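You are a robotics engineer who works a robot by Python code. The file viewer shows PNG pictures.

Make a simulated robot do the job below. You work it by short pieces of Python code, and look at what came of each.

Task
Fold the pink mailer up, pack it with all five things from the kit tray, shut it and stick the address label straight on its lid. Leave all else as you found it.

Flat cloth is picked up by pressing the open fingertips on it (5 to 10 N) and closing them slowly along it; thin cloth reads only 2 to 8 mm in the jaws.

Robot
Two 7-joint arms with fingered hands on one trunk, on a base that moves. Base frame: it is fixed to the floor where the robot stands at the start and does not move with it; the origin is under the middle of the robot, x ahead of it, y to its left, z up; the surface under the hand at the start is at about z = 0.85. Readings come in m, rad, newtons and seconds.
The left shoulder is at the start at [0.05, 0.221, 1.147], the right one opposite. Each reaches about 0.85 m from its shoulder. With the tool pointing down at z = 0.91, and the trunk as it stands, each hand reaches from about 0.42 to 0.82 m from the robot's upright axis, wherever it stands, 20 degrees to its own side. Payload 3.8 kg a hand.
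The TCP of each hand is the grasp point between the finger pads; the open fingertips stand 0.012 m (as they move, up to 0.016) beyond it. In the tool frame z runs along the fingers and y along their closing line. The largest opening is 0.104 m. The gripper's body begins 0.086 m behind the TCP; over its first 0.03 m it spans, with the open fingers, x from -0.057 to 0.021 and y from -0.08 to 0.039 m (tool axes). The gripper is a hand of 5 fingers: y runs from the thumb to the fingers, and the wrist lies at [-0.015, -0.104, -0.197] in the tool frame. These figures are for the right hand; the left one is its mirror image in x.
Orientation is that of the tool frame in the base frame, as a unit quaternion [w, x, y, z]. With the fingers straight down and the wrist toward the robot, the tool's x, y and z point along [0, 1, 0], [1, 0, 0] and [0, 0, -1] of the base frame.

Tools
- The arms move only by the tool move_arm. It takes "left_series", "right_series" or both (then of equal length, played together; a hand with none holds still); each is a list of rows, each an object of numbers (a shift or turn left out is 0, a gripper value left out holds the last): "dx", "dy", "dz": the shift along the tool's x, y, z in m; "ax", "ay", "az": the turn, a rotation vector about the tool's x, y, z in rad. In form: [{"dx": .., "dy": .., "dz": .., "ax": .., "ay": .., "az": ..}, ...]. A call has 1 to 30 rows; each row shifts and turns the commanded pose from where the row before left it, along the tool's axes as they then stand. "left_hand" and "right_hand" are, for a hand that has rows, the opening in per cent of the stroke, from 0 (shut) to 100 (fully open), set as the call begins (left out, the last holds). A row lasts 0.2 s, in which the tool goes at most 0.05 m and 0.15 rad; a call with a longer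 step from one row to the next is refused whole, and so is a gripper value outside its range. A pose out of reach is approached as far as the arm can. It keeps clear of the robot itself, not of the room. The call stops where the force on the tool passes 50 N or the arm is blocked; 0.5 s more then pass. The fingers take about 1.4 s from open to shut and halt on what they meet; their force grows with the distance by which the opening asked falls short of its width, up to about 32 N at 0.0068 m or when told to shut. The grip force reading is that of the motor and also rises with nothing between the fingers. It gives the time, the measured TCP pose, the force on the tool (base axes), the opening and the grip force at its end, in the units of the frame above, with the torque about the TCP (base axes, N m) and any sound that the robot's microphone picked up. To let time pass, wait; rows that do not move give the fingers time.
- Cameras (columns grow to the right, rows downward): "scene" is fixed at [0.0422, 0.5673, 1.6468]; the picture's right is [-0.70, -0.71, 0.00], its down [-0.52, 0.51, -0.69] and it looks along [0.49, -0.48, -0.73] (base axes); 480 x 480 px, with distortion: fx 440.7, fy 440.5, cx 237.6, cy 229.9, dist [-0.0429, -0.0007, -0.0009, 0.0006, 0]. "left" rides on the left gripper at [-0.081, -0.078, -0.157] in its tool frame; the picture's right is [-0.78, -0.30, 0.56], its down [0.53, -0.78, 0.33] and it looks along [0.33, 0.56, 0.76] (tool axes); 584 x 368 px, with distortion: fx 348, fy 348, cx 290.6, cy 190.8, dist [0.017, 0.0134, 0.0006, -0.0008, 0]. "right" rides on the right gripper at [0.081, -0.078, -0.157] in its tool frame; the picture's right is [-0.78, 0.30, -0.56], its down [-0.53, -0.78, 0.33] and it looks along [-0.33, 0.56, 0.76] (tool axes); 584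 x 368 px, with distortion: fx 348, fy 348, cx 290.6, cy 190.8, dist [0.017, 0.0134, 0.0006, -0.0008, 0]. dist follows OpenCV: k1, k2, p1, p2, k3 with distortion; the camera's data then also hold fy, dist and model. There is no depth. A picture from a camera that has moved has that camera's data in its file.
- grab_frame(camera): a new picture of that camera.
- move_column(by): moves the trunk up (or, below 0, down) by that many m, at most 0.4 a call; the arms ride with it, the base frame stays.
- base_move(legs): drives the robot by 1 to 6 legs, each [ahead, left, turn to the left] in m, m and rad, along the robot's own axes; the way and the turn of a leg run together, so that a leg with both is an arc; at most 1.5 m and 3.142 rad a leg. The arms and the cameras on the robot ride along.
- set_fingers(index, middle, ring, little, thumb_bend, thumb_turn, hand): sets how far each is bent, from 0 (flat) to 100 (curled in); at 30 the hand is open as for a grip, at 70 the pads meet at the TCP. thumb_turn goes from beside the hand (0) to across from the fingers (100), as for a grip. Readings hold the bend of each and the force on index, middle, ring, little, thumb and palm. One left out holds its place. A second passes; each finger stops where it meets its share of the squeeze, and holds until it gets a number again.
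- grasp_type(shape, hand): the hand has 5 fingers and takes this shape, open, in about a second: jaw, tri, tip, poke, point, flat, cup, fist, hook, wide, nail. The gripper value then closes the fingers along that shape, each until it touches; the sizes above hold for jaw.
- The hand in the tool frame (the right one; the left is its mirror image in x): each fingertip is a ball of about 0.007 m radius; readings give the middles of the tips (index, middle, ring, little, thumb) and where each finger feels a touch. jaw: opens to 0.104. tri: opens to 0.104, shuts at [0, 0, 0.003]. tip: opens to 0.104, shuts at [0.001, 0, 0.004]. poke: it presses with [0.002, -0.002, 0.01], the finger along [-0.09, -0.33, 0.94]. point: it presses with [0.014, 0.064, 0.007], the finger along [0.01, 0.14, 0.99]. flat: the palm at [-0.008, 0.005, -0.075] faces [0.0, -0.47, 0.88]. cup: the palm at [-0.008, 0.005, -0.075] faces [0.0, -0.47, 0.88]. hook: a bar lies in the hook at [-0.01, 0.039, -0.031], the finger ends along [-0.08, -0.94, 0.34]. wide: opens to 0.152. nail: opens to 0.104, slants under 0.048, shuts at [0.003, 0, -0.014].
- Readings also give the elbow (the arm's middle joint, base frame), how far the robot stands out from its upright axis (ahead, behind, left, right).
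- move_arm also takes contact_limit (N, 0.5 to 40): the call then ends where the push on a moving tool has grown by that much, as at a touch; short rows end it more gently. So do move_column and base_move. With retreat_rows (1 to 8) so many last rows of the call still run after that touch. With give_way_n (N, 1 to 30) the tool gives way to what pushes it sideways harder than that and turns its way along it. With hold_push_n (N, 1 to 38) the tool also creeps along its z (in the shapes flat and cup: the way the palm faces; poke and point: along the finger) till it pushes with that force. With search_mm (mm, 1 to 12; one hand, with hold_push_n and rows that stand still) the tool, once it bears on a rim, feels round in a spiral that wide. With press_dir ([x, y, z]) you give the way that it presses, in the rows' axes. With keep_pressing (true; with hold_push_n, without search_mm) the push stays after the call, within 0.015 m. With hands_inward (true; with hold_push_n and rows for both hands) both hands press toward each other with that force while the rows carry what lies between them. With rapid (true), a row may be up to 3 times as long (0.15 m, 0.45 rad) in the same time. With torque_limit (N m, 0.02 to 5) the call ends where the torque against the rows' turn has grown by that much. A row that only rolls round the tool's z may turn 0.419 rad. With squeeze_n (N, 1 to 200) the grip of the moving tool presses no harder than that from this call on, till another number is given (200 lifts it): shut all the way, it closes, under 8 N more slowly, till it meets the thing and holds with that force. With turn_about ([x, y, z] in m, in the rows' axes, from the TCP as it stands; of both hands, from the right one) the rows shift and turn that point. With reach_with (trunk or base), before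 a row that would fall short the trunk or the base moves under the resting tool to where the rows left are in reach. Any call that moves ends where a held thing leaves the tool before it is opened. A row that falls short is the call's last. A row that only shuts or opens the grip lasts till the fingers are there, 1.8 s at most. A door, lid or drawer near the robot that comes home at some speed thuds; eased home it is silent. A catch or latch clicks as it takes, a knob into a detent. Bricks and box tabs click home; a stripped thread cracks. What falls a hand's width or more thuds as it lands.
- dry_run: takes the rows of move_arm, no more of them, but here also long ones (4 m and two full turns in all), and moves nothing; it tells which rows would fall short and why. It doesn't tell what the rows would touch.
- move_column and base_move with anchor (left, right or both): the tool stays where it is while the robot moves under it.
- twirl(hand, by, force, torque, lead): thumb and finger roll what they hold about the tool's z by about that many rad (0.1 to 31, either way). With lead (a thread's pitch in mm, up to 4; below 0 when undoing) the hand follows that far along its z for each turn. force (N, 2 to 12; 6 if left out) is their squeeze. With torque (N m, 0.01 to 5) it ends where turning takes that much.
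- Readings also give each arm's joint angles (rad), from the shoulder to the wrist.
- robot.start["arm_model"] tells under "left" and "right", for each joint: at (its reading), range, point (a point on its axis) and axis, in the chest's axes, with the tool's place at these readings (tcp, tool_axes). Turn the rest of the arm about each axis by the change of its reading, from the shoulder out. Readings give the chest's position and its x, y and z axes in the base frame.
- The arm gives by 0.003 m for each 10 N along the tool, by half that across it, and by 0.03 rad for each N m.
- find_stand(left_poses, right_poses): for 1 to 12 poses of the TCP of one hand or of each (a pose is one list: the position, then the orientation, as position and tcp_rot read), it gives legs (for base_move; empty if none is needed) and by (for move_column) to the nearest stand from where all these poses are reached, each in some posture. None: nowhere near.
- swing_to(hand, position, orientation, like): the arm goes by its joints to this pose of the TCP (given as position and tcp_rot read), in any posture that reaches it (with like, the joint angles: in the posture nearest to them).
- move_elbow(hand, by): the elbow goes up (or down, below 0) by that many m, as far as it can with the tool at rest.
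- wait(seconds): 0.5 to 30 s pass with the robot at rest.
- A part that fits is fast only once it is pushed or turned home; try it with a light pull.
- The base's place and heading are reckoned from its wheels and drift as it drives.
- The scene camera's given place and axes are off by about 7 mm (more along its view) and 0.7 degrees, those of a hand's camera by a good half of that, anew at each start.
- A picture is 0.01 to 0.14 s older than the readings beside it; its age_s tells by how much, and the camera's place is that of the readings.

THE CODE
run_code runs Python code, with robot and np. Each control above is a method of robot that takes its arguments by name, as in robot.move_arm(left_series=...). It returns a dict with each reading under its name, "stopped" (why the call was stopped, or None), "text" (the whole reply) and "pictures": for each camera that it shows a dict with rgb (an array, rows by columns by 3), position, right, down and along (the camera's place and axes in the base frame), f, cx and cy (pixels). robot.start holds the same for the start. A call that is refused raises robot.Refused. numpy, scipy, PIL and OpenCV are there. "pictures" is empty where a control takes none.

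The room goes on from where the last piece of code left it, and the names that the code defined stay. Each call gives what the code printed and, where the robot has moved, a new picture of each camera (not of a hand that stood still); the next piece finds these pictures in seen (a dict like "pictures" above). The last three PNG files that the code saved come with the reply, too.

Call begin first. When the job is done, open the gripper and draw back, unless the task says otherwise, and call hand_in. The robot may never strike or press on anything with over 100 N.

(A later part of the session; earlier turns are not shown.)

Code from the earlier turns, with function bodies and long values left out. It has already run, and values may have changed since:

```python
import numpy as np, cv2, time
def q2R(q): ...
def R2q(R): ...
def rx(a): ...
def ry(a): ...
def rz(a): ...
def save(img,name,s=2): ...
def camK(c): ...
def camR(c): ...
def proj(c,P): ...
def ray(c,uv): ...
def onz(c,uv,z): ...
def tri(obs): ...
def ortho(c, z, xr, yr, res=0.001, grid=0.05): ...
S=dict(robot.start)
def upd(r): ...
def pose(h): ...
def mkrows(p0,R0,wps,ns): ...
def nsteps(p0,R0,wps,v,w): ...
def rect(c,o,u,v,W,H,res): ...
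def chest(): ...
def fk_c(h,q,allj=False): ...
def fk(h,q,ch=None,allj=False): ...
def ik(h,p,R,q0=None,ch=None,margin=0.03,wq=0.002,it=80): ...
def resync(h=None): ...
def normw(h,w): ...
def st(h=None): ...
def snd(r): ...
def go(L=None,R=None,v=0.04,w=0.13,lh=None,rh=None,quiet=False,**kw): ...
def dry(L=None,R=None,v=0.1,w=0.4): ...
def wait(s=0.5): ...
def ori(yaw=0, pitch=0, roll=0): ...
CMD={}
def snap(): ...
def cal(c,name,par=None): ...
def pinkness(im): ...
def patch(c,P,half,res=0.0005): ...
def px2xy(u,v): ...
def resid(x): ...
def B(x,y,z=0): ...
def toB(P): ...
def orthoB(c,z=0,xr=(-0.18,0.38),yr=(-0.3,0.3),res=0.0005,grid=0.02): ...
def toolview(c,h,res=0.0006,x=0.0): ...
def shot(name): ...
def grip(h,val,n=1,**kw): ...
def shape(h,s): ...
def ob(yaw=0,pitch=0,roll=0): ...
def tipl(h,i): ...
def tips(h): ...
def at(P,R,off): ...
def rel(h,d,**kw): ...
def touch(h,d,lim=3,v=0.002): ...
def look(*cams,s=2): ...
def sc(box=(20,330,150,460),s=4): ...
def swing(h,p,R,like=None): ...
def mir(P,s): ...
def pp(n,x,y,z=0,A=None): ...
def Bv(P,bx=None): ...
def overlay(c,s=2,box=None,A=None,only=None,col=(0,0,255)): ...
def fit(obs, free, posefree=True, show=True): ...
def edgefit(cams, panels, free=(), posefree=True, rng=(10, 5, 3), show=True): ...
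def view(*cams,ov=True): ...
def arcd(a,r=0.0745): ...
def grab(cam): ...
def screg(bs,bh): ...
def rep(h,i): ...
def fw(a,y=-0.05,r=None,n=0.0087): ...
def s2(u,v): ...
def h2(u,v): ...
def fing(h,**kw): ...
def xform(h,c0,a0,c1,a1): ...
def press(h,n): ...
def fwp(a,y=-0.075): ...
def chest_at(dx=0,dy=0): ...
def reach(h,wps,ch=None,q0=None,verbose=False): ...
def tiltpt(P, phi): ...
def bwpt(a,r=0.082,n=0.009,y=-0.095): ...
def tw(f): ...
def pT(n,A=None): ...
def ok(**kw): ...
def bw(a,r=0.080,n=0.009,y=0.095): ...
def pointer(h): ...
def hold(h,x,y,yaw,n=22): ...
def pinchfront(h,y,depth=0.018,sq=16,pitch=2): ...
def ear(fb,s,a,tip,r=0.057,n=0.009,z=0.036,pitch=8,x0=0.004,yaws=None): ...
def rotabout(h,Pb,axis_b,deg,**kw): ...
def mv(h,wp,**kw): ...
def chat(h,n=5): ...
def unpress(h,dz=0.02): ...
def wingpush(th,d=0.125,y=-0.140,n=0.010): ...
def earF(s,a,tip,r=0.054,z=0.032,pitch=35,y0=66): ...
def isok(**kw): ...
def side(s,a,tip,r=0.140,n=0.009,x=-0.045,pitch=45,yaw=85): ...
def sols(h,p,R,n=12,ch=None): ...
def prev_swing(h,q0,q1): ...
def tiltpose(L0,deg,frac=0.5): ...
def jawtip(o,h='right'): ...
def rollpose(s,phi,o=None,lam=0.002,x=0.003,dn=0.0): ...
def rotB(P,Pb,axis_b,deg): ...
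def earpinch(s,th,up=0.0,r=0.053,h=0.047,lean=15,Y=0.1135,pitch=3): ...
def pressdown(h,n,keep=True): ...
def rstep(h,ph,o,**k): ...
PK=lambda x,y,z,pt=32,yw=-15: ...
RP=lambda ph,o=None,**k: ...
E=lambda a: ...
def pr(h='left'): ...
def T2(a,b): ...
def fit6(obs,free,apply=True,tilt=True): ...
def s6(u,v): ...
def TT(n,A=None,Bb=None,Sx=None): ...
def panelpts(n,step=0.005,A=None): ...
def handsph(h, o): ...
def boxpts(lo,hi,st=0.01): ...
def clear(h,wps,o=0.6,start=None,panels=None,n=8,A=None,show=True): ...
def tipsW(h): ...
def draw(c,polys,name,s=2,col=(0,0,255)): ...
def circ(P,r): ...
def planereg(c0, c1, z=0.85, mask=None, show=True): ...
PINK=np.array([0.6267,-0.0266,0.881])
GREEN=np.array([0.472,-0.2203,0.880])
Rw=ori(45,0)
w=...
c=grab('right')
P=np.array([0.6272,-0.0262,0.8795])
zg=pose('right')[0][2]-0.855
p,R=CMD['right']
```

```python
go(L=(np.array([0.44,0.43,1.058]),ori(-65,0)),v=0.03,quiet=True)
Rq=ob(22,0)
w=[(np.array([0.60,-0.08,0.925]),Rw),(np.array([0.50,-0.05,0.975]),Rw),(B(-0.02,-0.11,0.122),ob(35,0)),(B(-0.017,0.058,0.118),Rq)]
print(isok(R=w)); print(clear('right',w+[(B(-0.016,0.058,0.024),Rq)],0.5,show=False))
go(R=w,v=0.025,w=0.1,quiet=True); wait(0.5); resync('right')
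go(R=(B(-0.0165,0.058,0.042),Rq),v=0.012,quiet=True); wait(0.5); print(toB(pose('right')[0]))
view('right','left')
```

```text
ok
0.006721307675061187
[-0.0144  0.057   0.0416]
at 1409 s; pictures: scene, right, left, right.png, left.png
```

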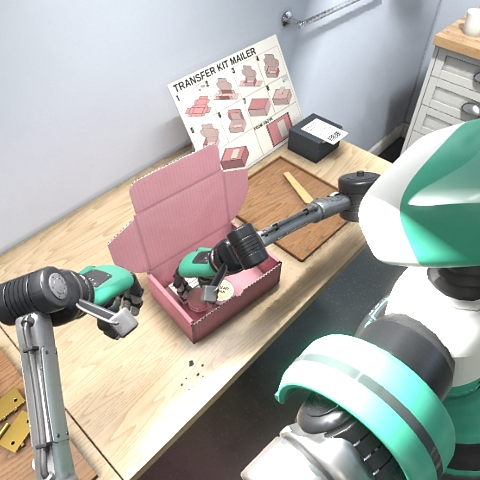

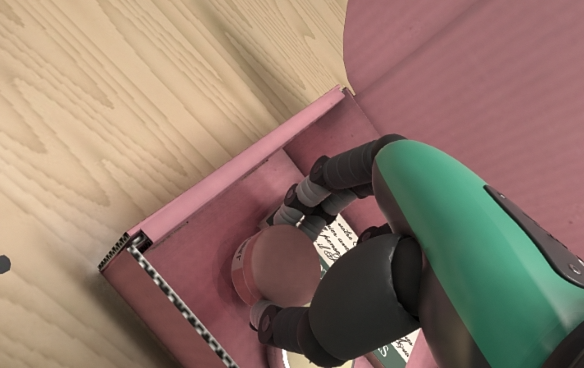

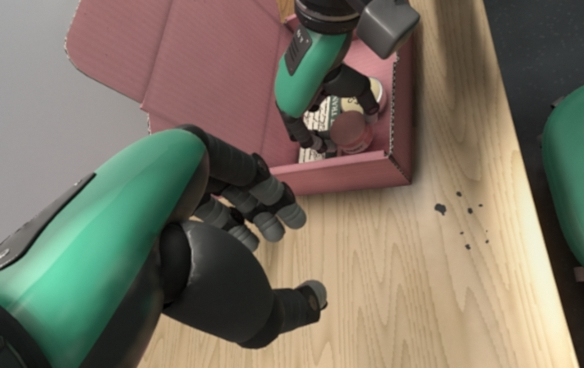

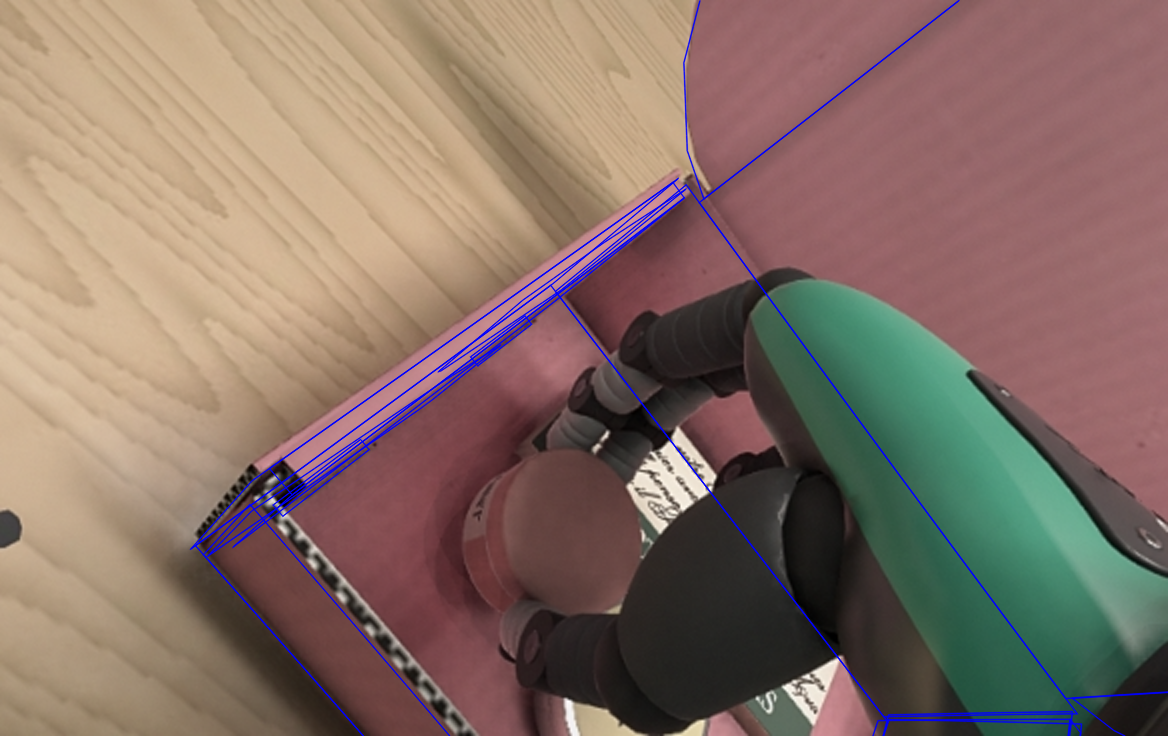

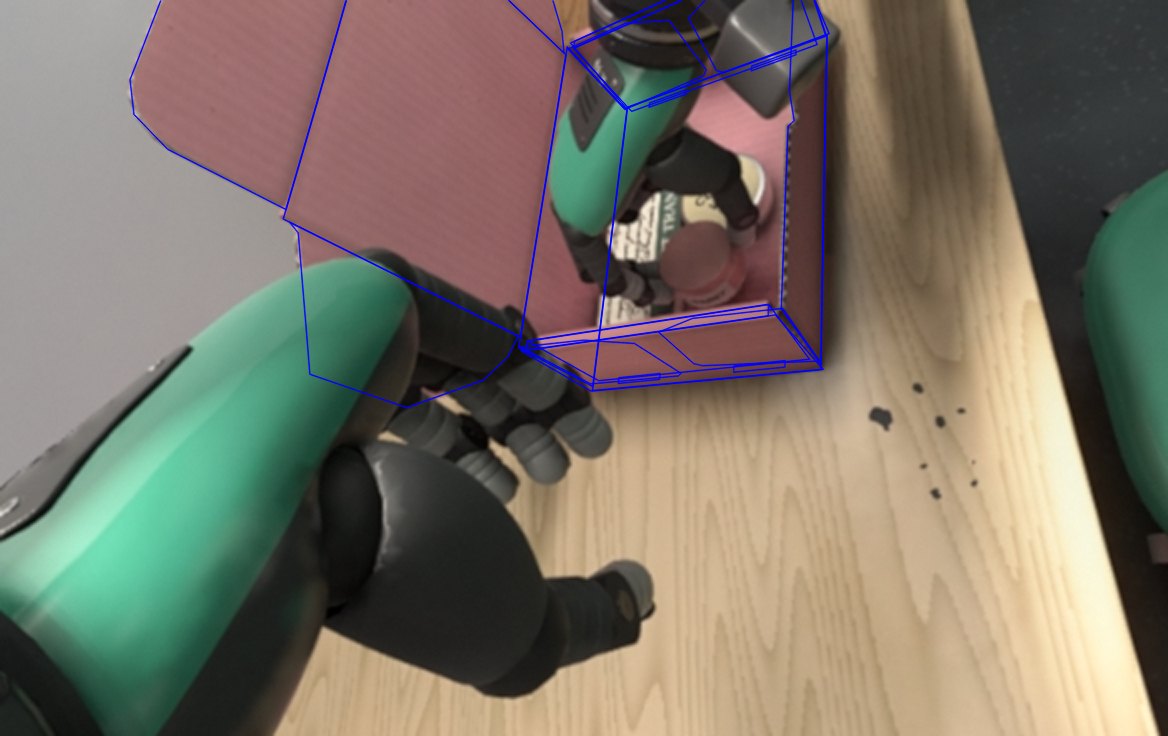

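```python
rel('right',[-0.002,0.003,-0.004],v=0.004,quiet=True)
touch('right',[0,0,-0.02],lim=2); print(toB(pose('right')[0]))
grip('right',52,3); wait(0.5); st('right')
rel('right',[0,0,0.025],v=0.008,quiet=True); rel('right',[0,0,0.07],v=0.025,quiet=True)
view('right','left')
```

```text
STOPPED: stopped in row 10 (right hand): the force on the tool changed by as mu
 err [0.9 1.  4.8] 0.2 deg | R p [0.4844 0.2553 0.8767] z [-0.  0. -1.] y [ 0.95  0.3  -0.  ] F [-0.2, -0.3, -0.5] gap 0.0386 ff [3.7, 4.6, 0.0, 0.0, 7.5, 0.0]
[-0.0176  0.0621  0.0228]
R p [0.4844 0.2552 0.8769] z [ 0.  0. -1.] y [0.95 0.3  0.  ] F [-0.4, -0.5, 1.1] gap 0.0545 ff [0.0, 1.4, 0.0, 0.0, 0.0, 0.0]
at 1416 s; pictures: scene, right, right.png, left.png
```

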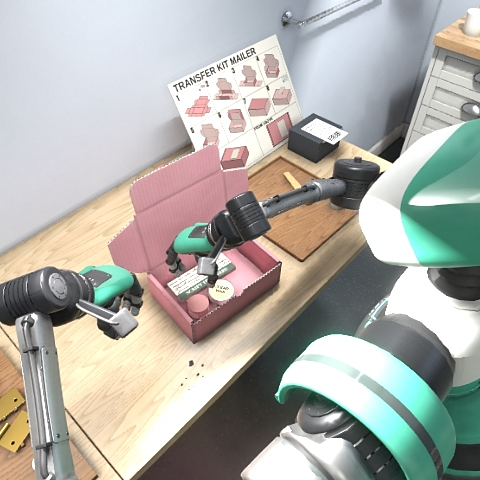

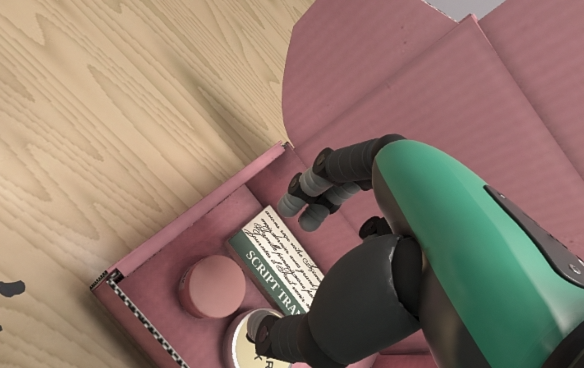

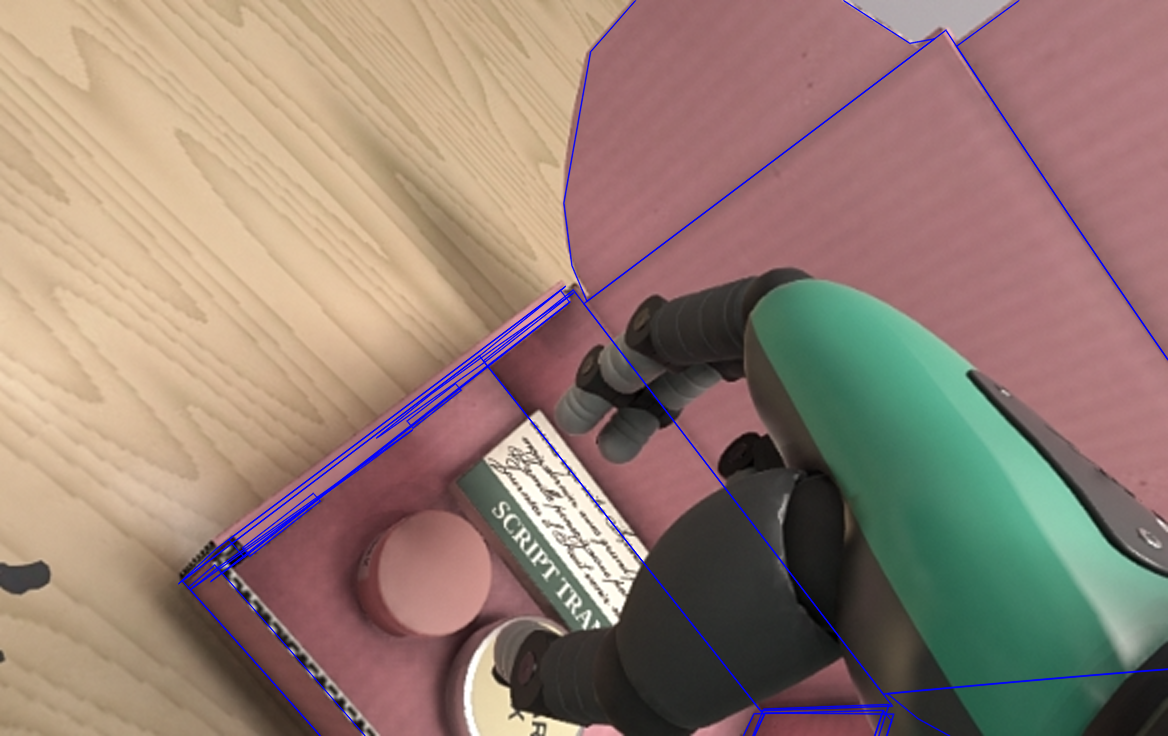

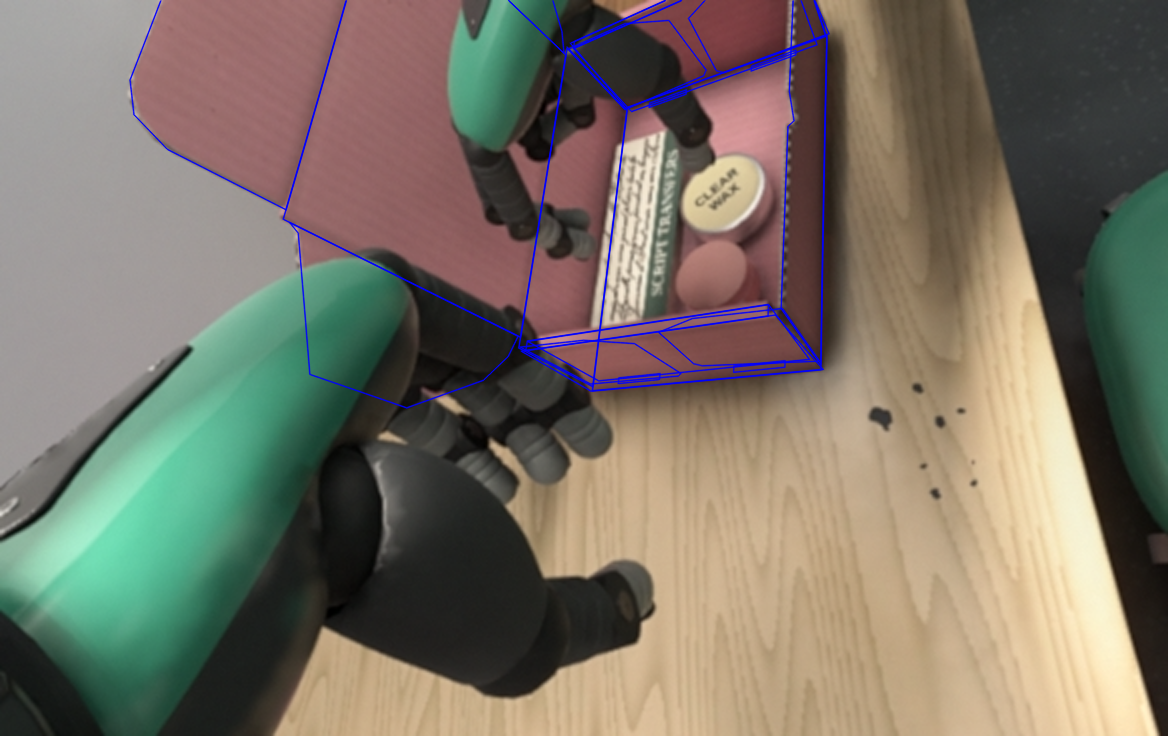

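```python
Rw=ori(45,0)
w=[(B(-0.02,-0.11,0.12),ob(45,0)),(np.array([0.475,-0.12,0.96]),Rw),(np.r_[GREEN[:2],0.915],Rw)]
print(isok(R=w+[(np.r_[GREEN[:2],0.879],Rw)])); print(clear('right',w,0.62,show=False))
go(R=w,rh=64,v=0.035,quiet=True); wait(0.7); st('right'); print(tipsW('right')[[0,1,4]])
c=grab('right'); draw(c,[circ(GREEN,0.023),[[0.6509,-0.2172,0.862],[0.5201,-0.1693,0.862]]],'right.png')
```

```text
ok
0.02364897993884404
R p [ 0.4718 -0.2223  0.915 ] z [ 0.01 -0.   -1.  ] y [0.71 0.7  0.  ] F [0.6, -0.1, 0.1] gap 0.0655 ff [0.1, 0.0, 0.1, 0.0, 0.1, 0.0]
[[ 0.4938 -0.188   0.9107]
 [ 0.5057 -0.1991  0.9107]
 [ 0.4422 -0.2511  0.9117]]
at 1420 s; pictures: scene, right, right.png
```

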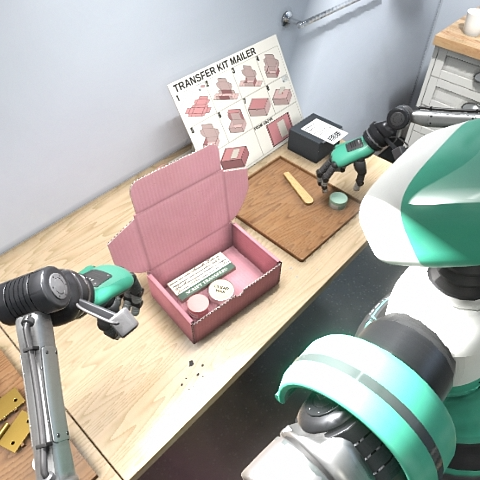

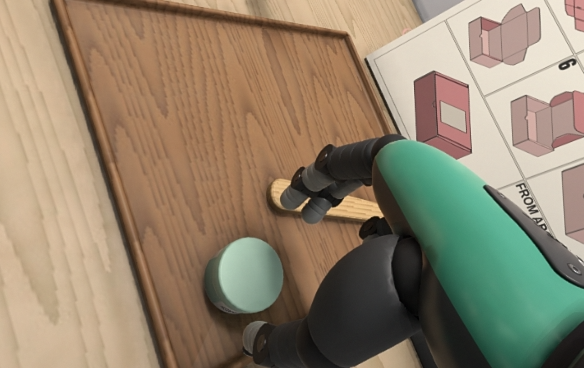

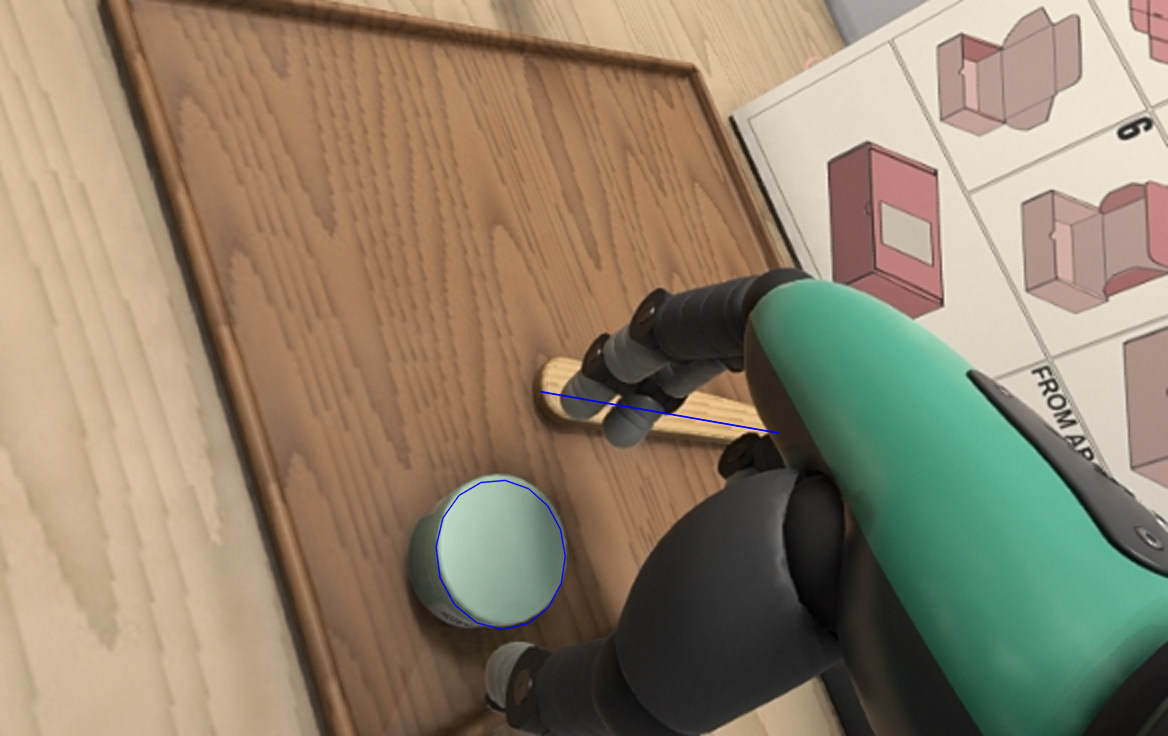

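```python
resync('right')
P=np.array([0.4715,-0.2190,0.8792])
go(R=(P+[0,0,0.016],Rw),v=0.01,quiet=True)
go(R=(P,Rw),v=0.004,contact_limit=2.5); print(tipsW('right')[[0,1,4]])
grip('right',28,1,squeeze_n=8); wait(0.5); st('right'); zg=pose('right')[0][2]-0.855; print(zg)
p,R=CMD['right']; go(R=(p+[0,0.004,0.024],R),v=0.008,quiet=True); wait(0.5); st('right'); print(S['right_mean force'])
view('right',ov=False)
```

```text
err [0.9 1.9 1.1] 0.4 deg | R p [ 0.4724 -0.2171  0.8803] z [ 0.  0. -1.] y [0.7  0.71 0.  ] F [0.5, -0.6, 0.1] gap 0.0655 ff [0.0, 0.1, 0.0, 0.1, 0.0, 0.0]
[[ 0.4941 -0.1825  0.8762]
 [ 0.5061 -0.1936  0.876 ]
 [ 0.4431 -0.2462  0.8769]]
R p [ 0.4723 -0.2172  0.8804] z [ 0.  0. -1.] y [0.7  0.71 0.  ] F [1.0, -0.4, 0.0] gap 0.0383 ff [2.9, 4.1, 0.0, 0.0, 7.4, 0.0]
0.025399999999999978
 err [-2.   2.4  3. ] 0.4 deg | R p [ 0.4695 -0.2126  0.9062] z [ 0.  0. -1.] y [0.7  0.71 0.  ] F [0.0, -1.1, -0.7] gap 0.0372 ff [2.8, 4.3, 0.0, 0.0, 7.5, 0.0]
R p [ 0.4696 -0.2128  0.906 ] z [ 0.  0. -1.] y [0.7  0.71 0.  ] F [-1.0, -0.1, -1.0] gap 0.0372 ff [2.8, 4.3, 0.0, 0.0, 7.5, 0.1]
[-0.04, -0.24, -0.56]
at 1426 s; pictures: scene, right, right.png
```

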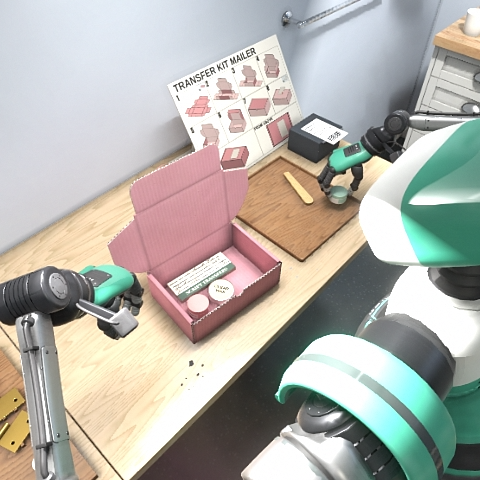

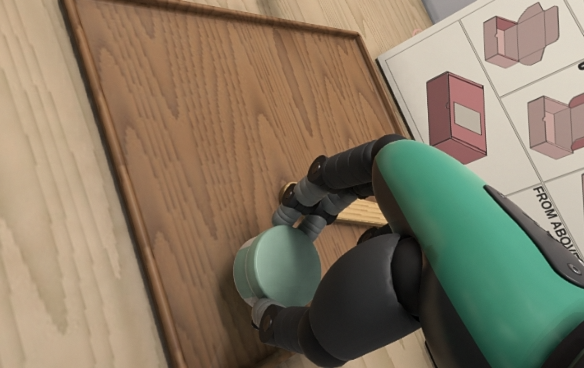

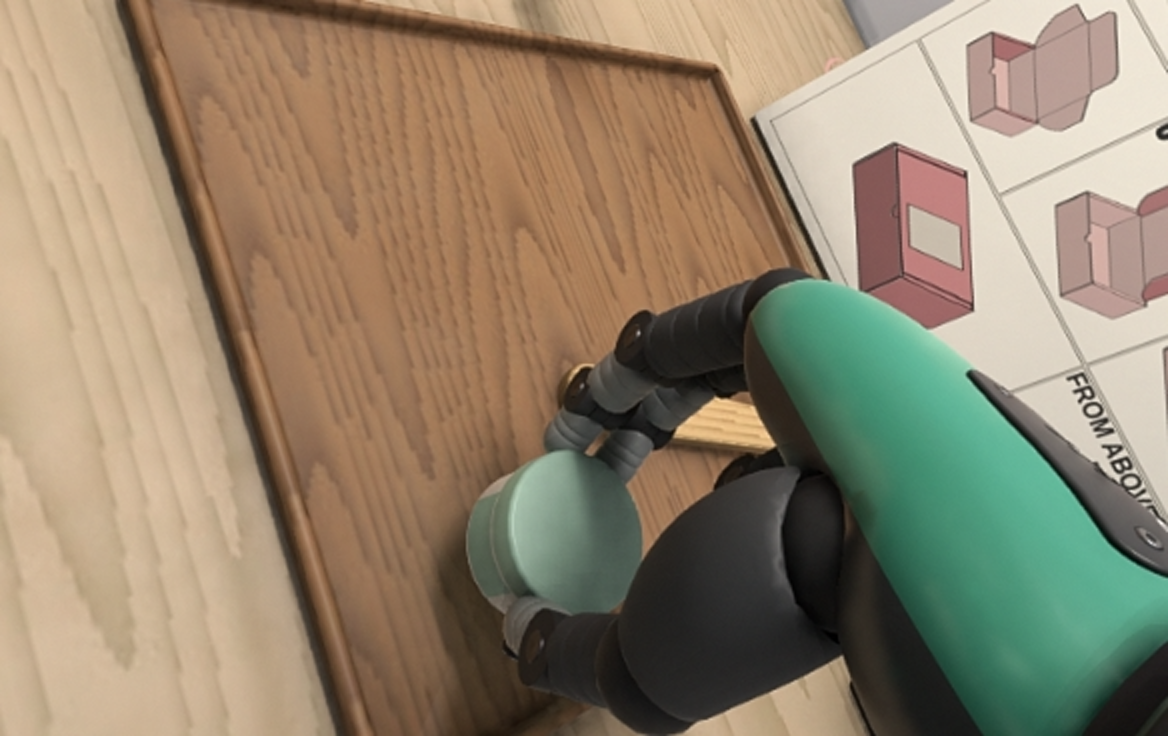

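```python
resync('right'); p,R=CMD['right']
go(R=(p+[0,0,-0.016],R),v=0.006,quiet=True)
p,R=CMD['right']; go(R=(p+[0,0,-0.014],R),v=0.002,contact_limit=2); z0=pose('right')[0][2]; print(z0)
grip('right',54,3); wait(0.5)
p,R=pose('right'); resync('right'); go(R=(np.r_[p[:2],0.8775],R),v=0.002,quiet=True); wait(0.5); print(pose('right')[0])
grip('right',28,1,squeeze_n=8); wait(0.5); st('right')
p,R=CMD['right']; go(R=(p+[0,0.004,0.024],R),v=0.008,quiet=True); wait(1); st('right'); print(S['right_mean force'])
view('right',ov=False)
```

```text
STOPPED: stopped in row 7 (right hand): the force on the tool changed by as muc
 err [ 1.4 -0.3  4.4] 0.1 deg | R p [ 0.471  -0.2131  0.8804] z [ 0.  0. -1.] y [0.7  0.71 0.  ] F [0.2, 0.4, 0.5] gap 0.0372 ff [2.8, 4.5, 0.1, 0.0, 7.6, 0.0]
0.8804
[ 0.4709 -0.2139  0.8762]
R p [ 0.4709 -0.2139  0.8762] z [ 0.  0. -1.] y [0.7  0.71 0.  ] F [-0.3, -0.2, -0.3] gap 0.0379 ff [3.3, 4.1, 0.0, 0.1, 7.5, 0.0]
R p [ 0.4697 -0.2097  0.9008] z [ 0.  0. -1.] y [0.7  0.71 0.  ] F [-0.4, 0.1, -0.3] gap 0.0379 ff [3.2, 4.2, 0.0, 0.0, 7.3, 0.1]
[0.02, -0.14, -0.76]
at 1436 s; pictures: scene, right, right.png
```

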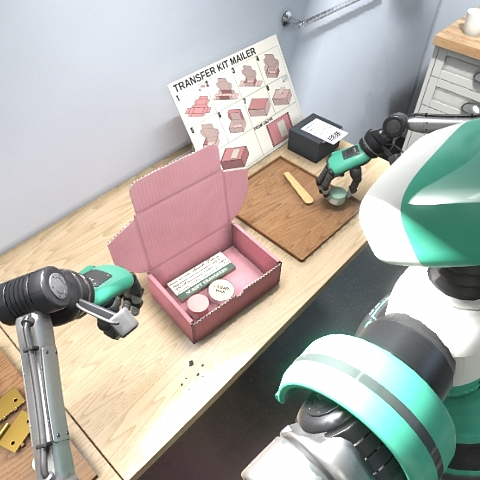

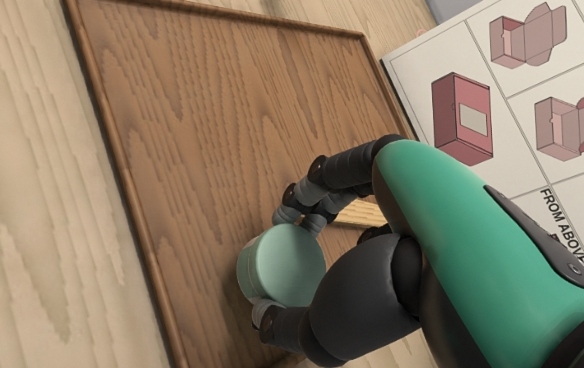

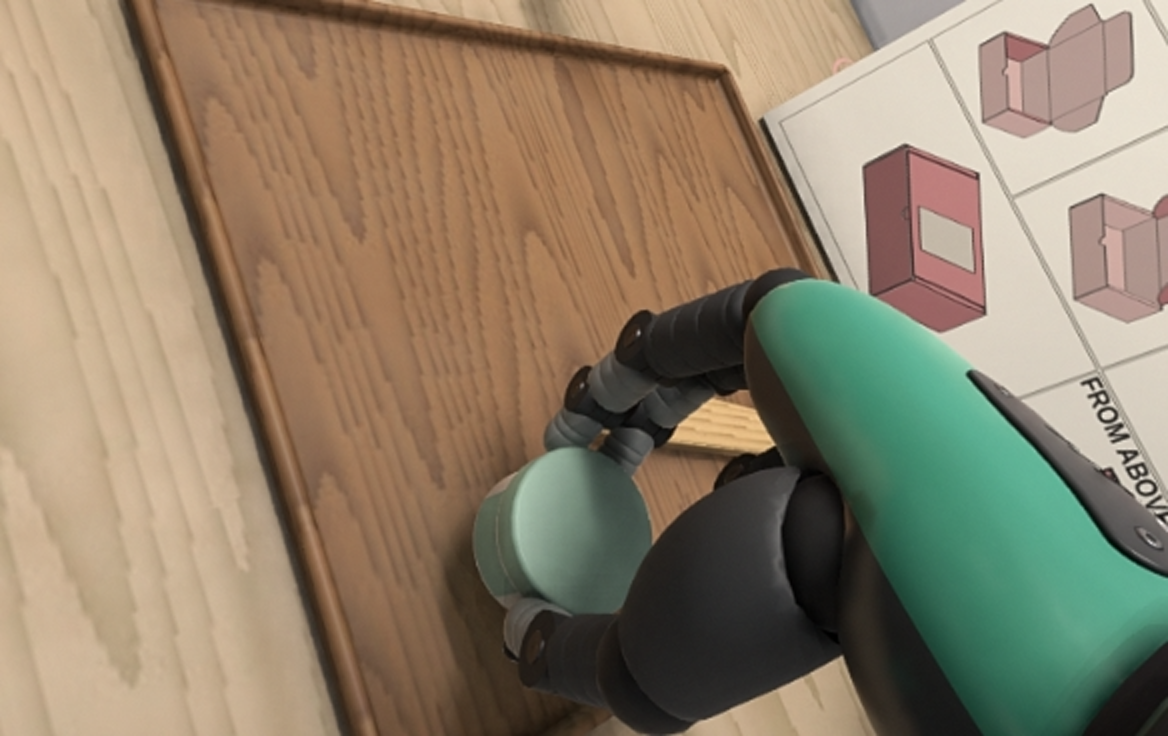

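```python
Rq=ob(38,0)
w=[(np.array([0.47,-0.17,0.93]),Rw),(np.array([0.47,-0.03,0.975]),Rw),(B(-0.02,-0.054,0.118),Rq)]
print(isok(R=w)); print(clear('right',w+[(B(-0.02,-0.054,0.021),Rq)],0.5,show=True))
go(R=w,v=0.025,w=0.1,quiet=True); wait(0.5); resync('right')
go(R=(B(-0.02,-0.054,0.045),Rq),v=0.012,quiet=True); wait(0.5); print(toB(pose('right')[0]))
view('right','left')
```

```text
ok
  leg 0 clear 108 mm ('disp', 'fing', np.float64(0.125))
  leg 1 clear 44 mm ('wR', 'fing', np.float64(1.0))
  leg 2 clear 27 mm ('wR', 'fing', np.float64(0.25))
  leg 3 clear 8 mm ('front', 'thumb', np.float64(1.0))
0.007969946162229246
[-0.0203 -0.0544  0.045 ]
at 1443 s; pictures: scene, right, right.png, left.png
```

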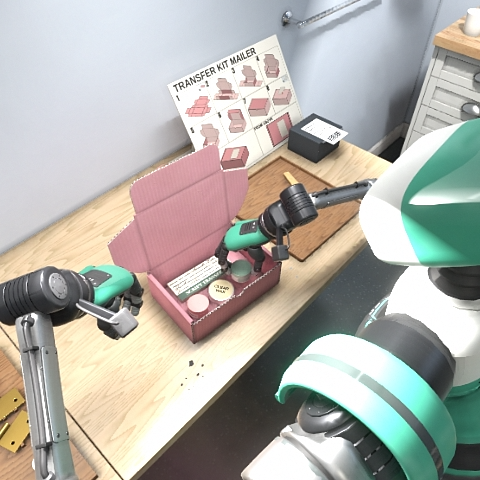

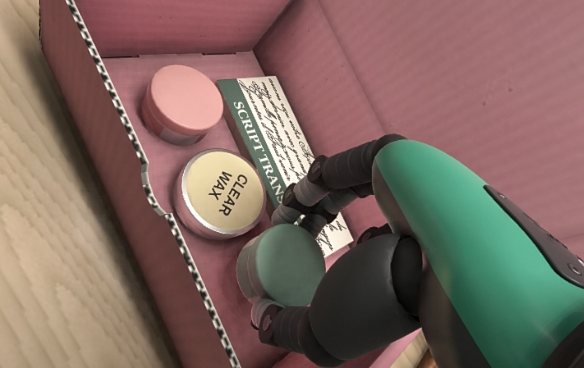

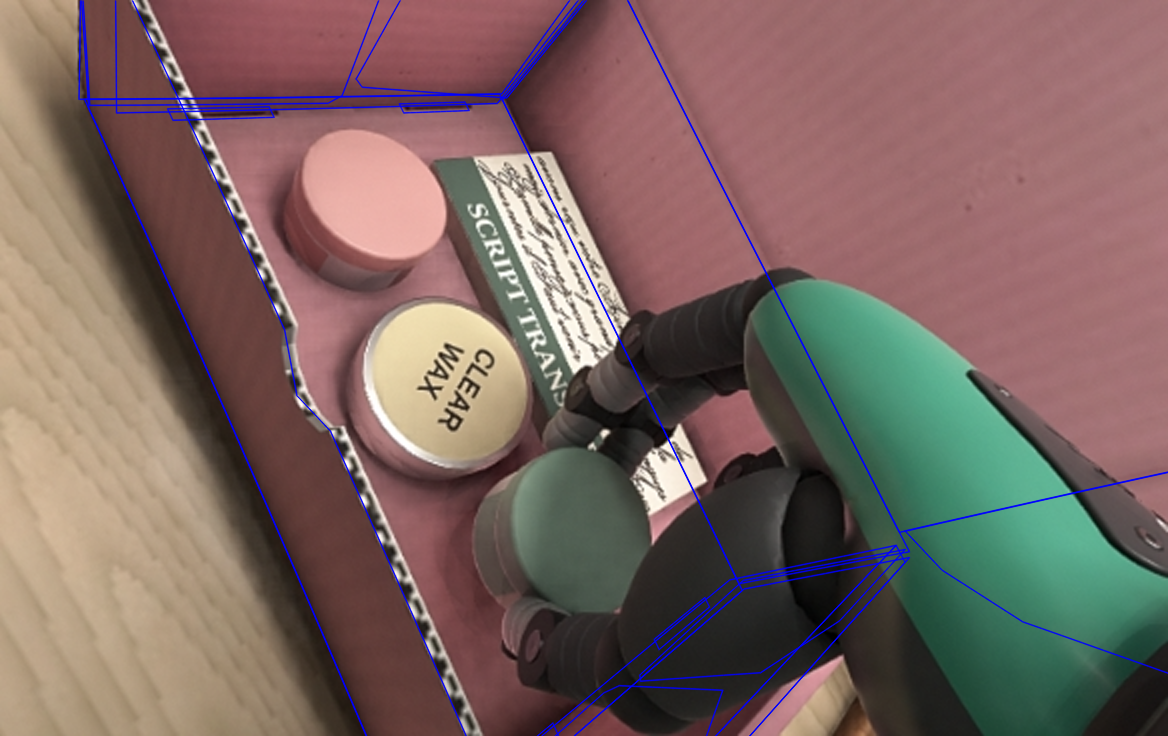

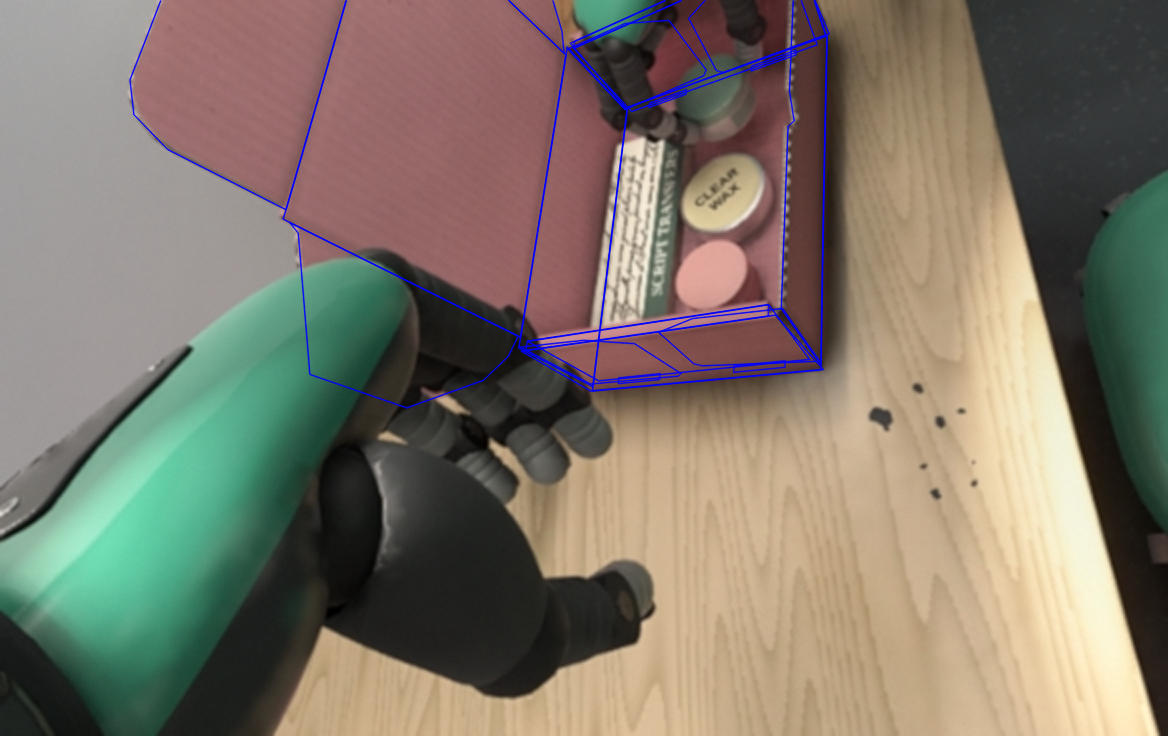

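```python
rel('right',[0.0,-0.002,-0.008],v=0.004,quiet=True)
touch('right',[0,0,-0.022],lim=2); print(toB(pose('right')[0]))
grip('right',47,3); wait(0.5); st('right')
rel('right',[0,0,0.025],v=0.006,quiet=True); rel('right',[0,0,0.07],v=0.025,quiet=True)
view('right','left')
```

```text
STOPPED: stopped in row 11 (right hand): the force on the tool changed by as mu
 err [1.3 2.4 5.3] 0.1 deg | R p [0.4741 0.1402 0.8742] z [-0.  0. -1.] y [ 0.83  0.55 -0.  ] F [-0.3, -0.6, 0.1] gap 0.0371 ff [3.6, 4.3, 0.0, 0.1, 7.6, 0.1]
[-0.0189 -0.0535  0.0203]
R p [0.4734 0.1379 0.875 ] z [ 0.  0. -1.] y [0.83 0.55 0.  ] F [-0.4, -0.5, 0.1] gap 0.0486 ff [0.0, 0.6, 0.0, 0.0, 0.0, 0.0]
at 1451 s; pictures: scene, right, right.png, left.png
```

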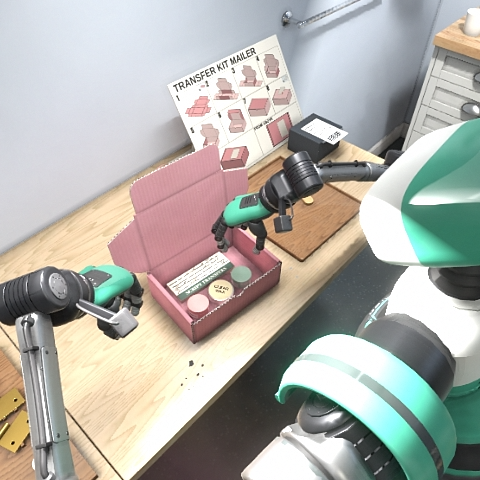

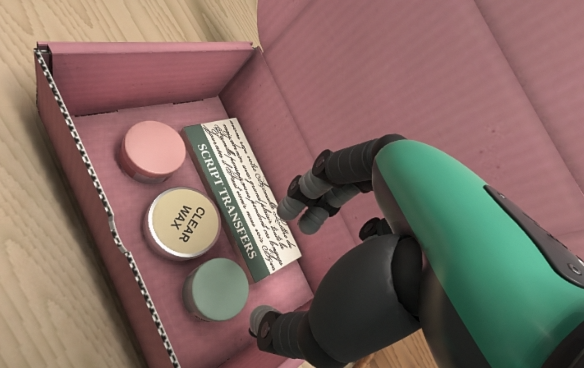

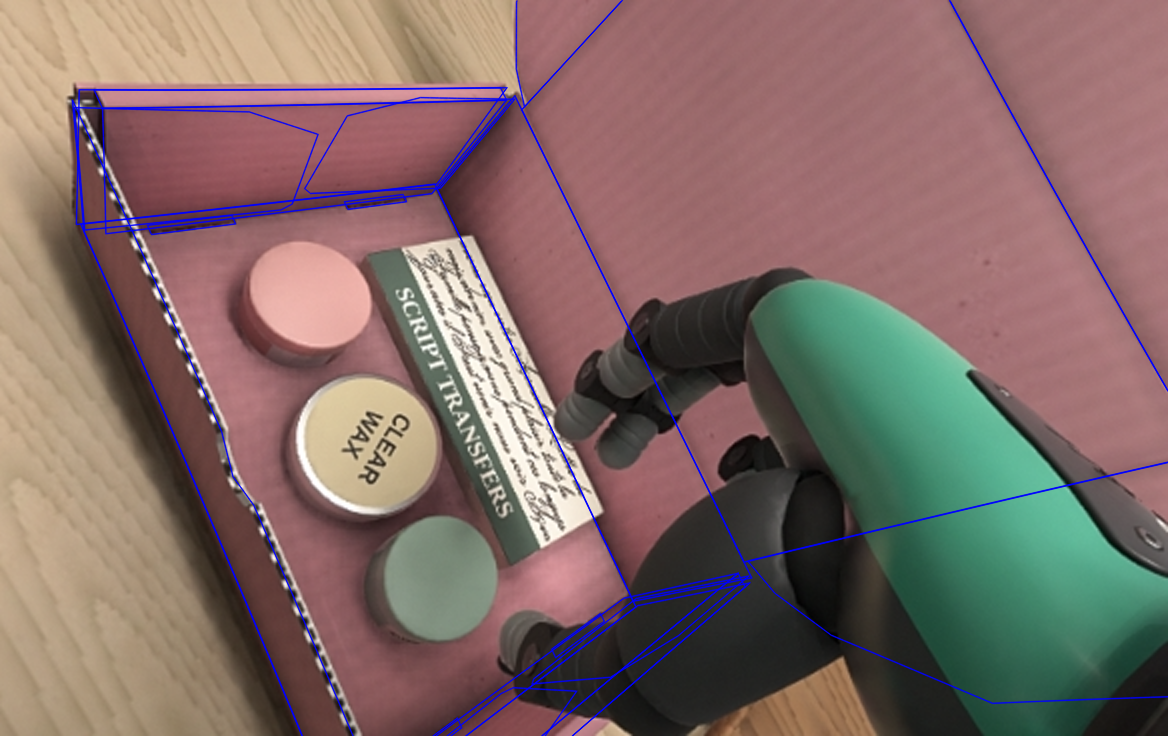

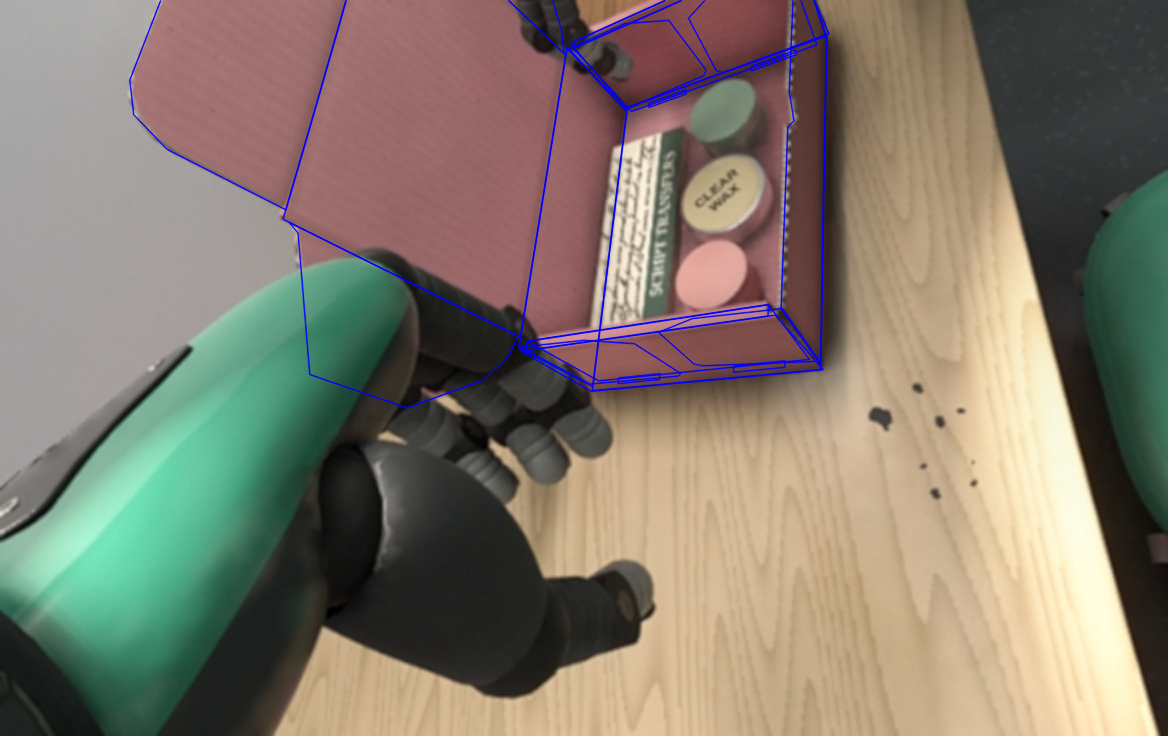

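```python
SA=np.array([0.5201,-0.1693,0.862]); SBp=np.array([0.6509,-0.2172,0.862]); u=(SBp-SA)/np.linalg.norm(SBp-SA)
G=SA+u*0.043; Rw=ori(69.9,0); print(G)
w=[(np.array([0.48,-0.04,0.975]),ori(55,0)),(np.r_[G[:2],0.93],Rw),(np.r_[G[:2],0.895],Rw)]
print(isok(R=w+[(np.r_[G[:2],0.866],Rw)])); print(clear('right',w+[(np.r_[G[:2],0.866],Rw)],0.45,show=True))
go(R=w,rh=42,v=0.035,quiet=True); wait(0.7); st('right'); print(tipsW('right')[[0,1,4]])
nn=np.array([-u[1],u[0],0])
c=grab('right'); draw(c,[[SA+nn*0.0135,SBp+nn*0.008,SBp-nn*0.008,SA-nn*0.0135]],'right.png')
```

```text
[ 0.5605 -0.1841  0.862 ]
ok
  leg 0 clear 20 mm ('wR', 'fing', np.float64(0.75))
  leg 1 clear 46 mm ('wR', 'fing', np.float64(0.125))
  leg 2 clear 80 mm ('disp', 'thumb', np.float64(1.0))
  leg 3 clear 67 mm ('disp', 'cuff', np.float64(1.0))
0.020277029265180904
R p [ 0.5599 -0.1858  0.8968] z [ 0.    0.01 -1.  ] y [0.35 0.94 0.01] F [0.3, 1.1, 0.2] gap 0.0437 ff [0.1, 0.0, 0.0, 0.0, 0.0, 0.0]
[[ 0.5619 -0.156   0.8935]
 [ 0.5787 -0.162   0.8934]
 [ 0.5495 -0.2139  0.8936]]
at 1454 s; pictures: scene, right, right.png
```

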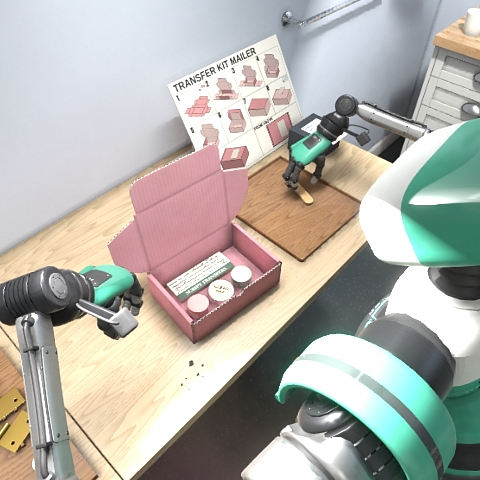

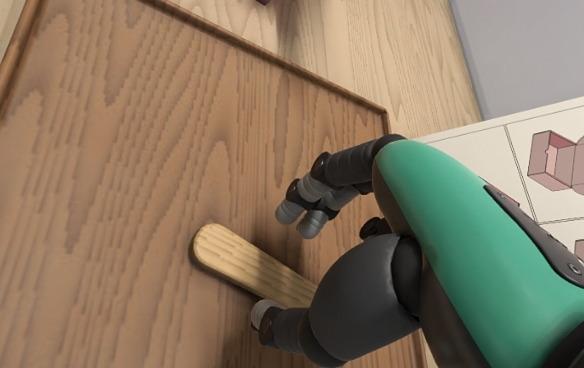

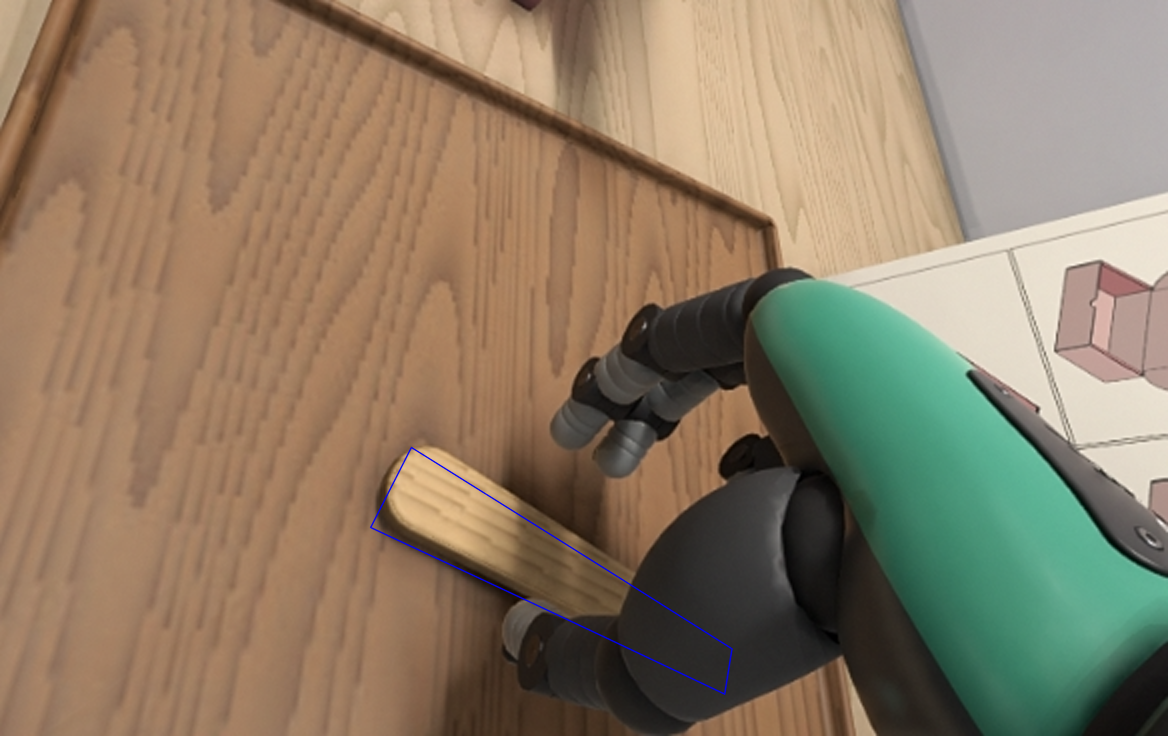

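```python
resync('right')
P=G+nn*0.002
go(R=(np.r_[P[:2],0.875],Rw),v=0.01,quiet=True)
go(R=(np.r_[P[:2],0.860],Rw),v=0.002,contact_limit=2.5); print(tipsW('right')[[0,1,4]])
grip('right',8,1,squeeze_n=6,hold_push_n=2.5); resync('right'); wait(0.5); st('right'); print(tipsW('right')[[0,1,4]])
p,R=CMD['right']; go(R=(p+[0,0,0.016],R),v=0.004,quiet=True); wait(1); st('right')
view('right',ov=False); c=grab('scene'); save(c['rgb'][120:240,250:370],'sc.png',7)
```

```text
STOPPED: stopped in row 5 (right hand): the force on the tool changed by as muc
 err [-1.8  1.7  7.7] 0.5 deg | R p [ 0.5594 -0.1805  0.8677] z [-0.   -0.01 -1.  ] y [ 0.34  0.94 -0.01] F [0.6, 0.2, 1.1] gap 0.0437 ff [1.0, 0.0, 0.1, 0.1, 0.0, 0.1]
[[ 0.561  -0.1507  0.864 ]
 [ 0.578  -0.1565  0.8639]
 [ 0.5493 -0.2088  0.8649]]
R p [ 0.5595 -0.1815  0.8671] z [-0.   -0.01 -1.  ] y [ 0.34  0.94 -0.01] F [-1.0, -1.1, 2.6] gap 0.0226 ff [5.7, 1.7, 0.0, 0.0, 5.8, 0.0]
[[ 0.5567 -0.1617  0.8625]
 [ 0.5732 -0.1688  0.8634]
 [ 0.553  -0.1997  0.8643]]
R p [ 0.5609 -0.1818  0.8827] z [-0.   -0.01 -1.  ] y [ 0.34  0.94 -0.01] F [-0.5, 0.3, -0.8] gap 0.0224 ff [3.1, 1.8, 0.1, 0.0, 5.0, 0.1]
at 1461 s; pictures: scene, right, right.png, sc.png
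```

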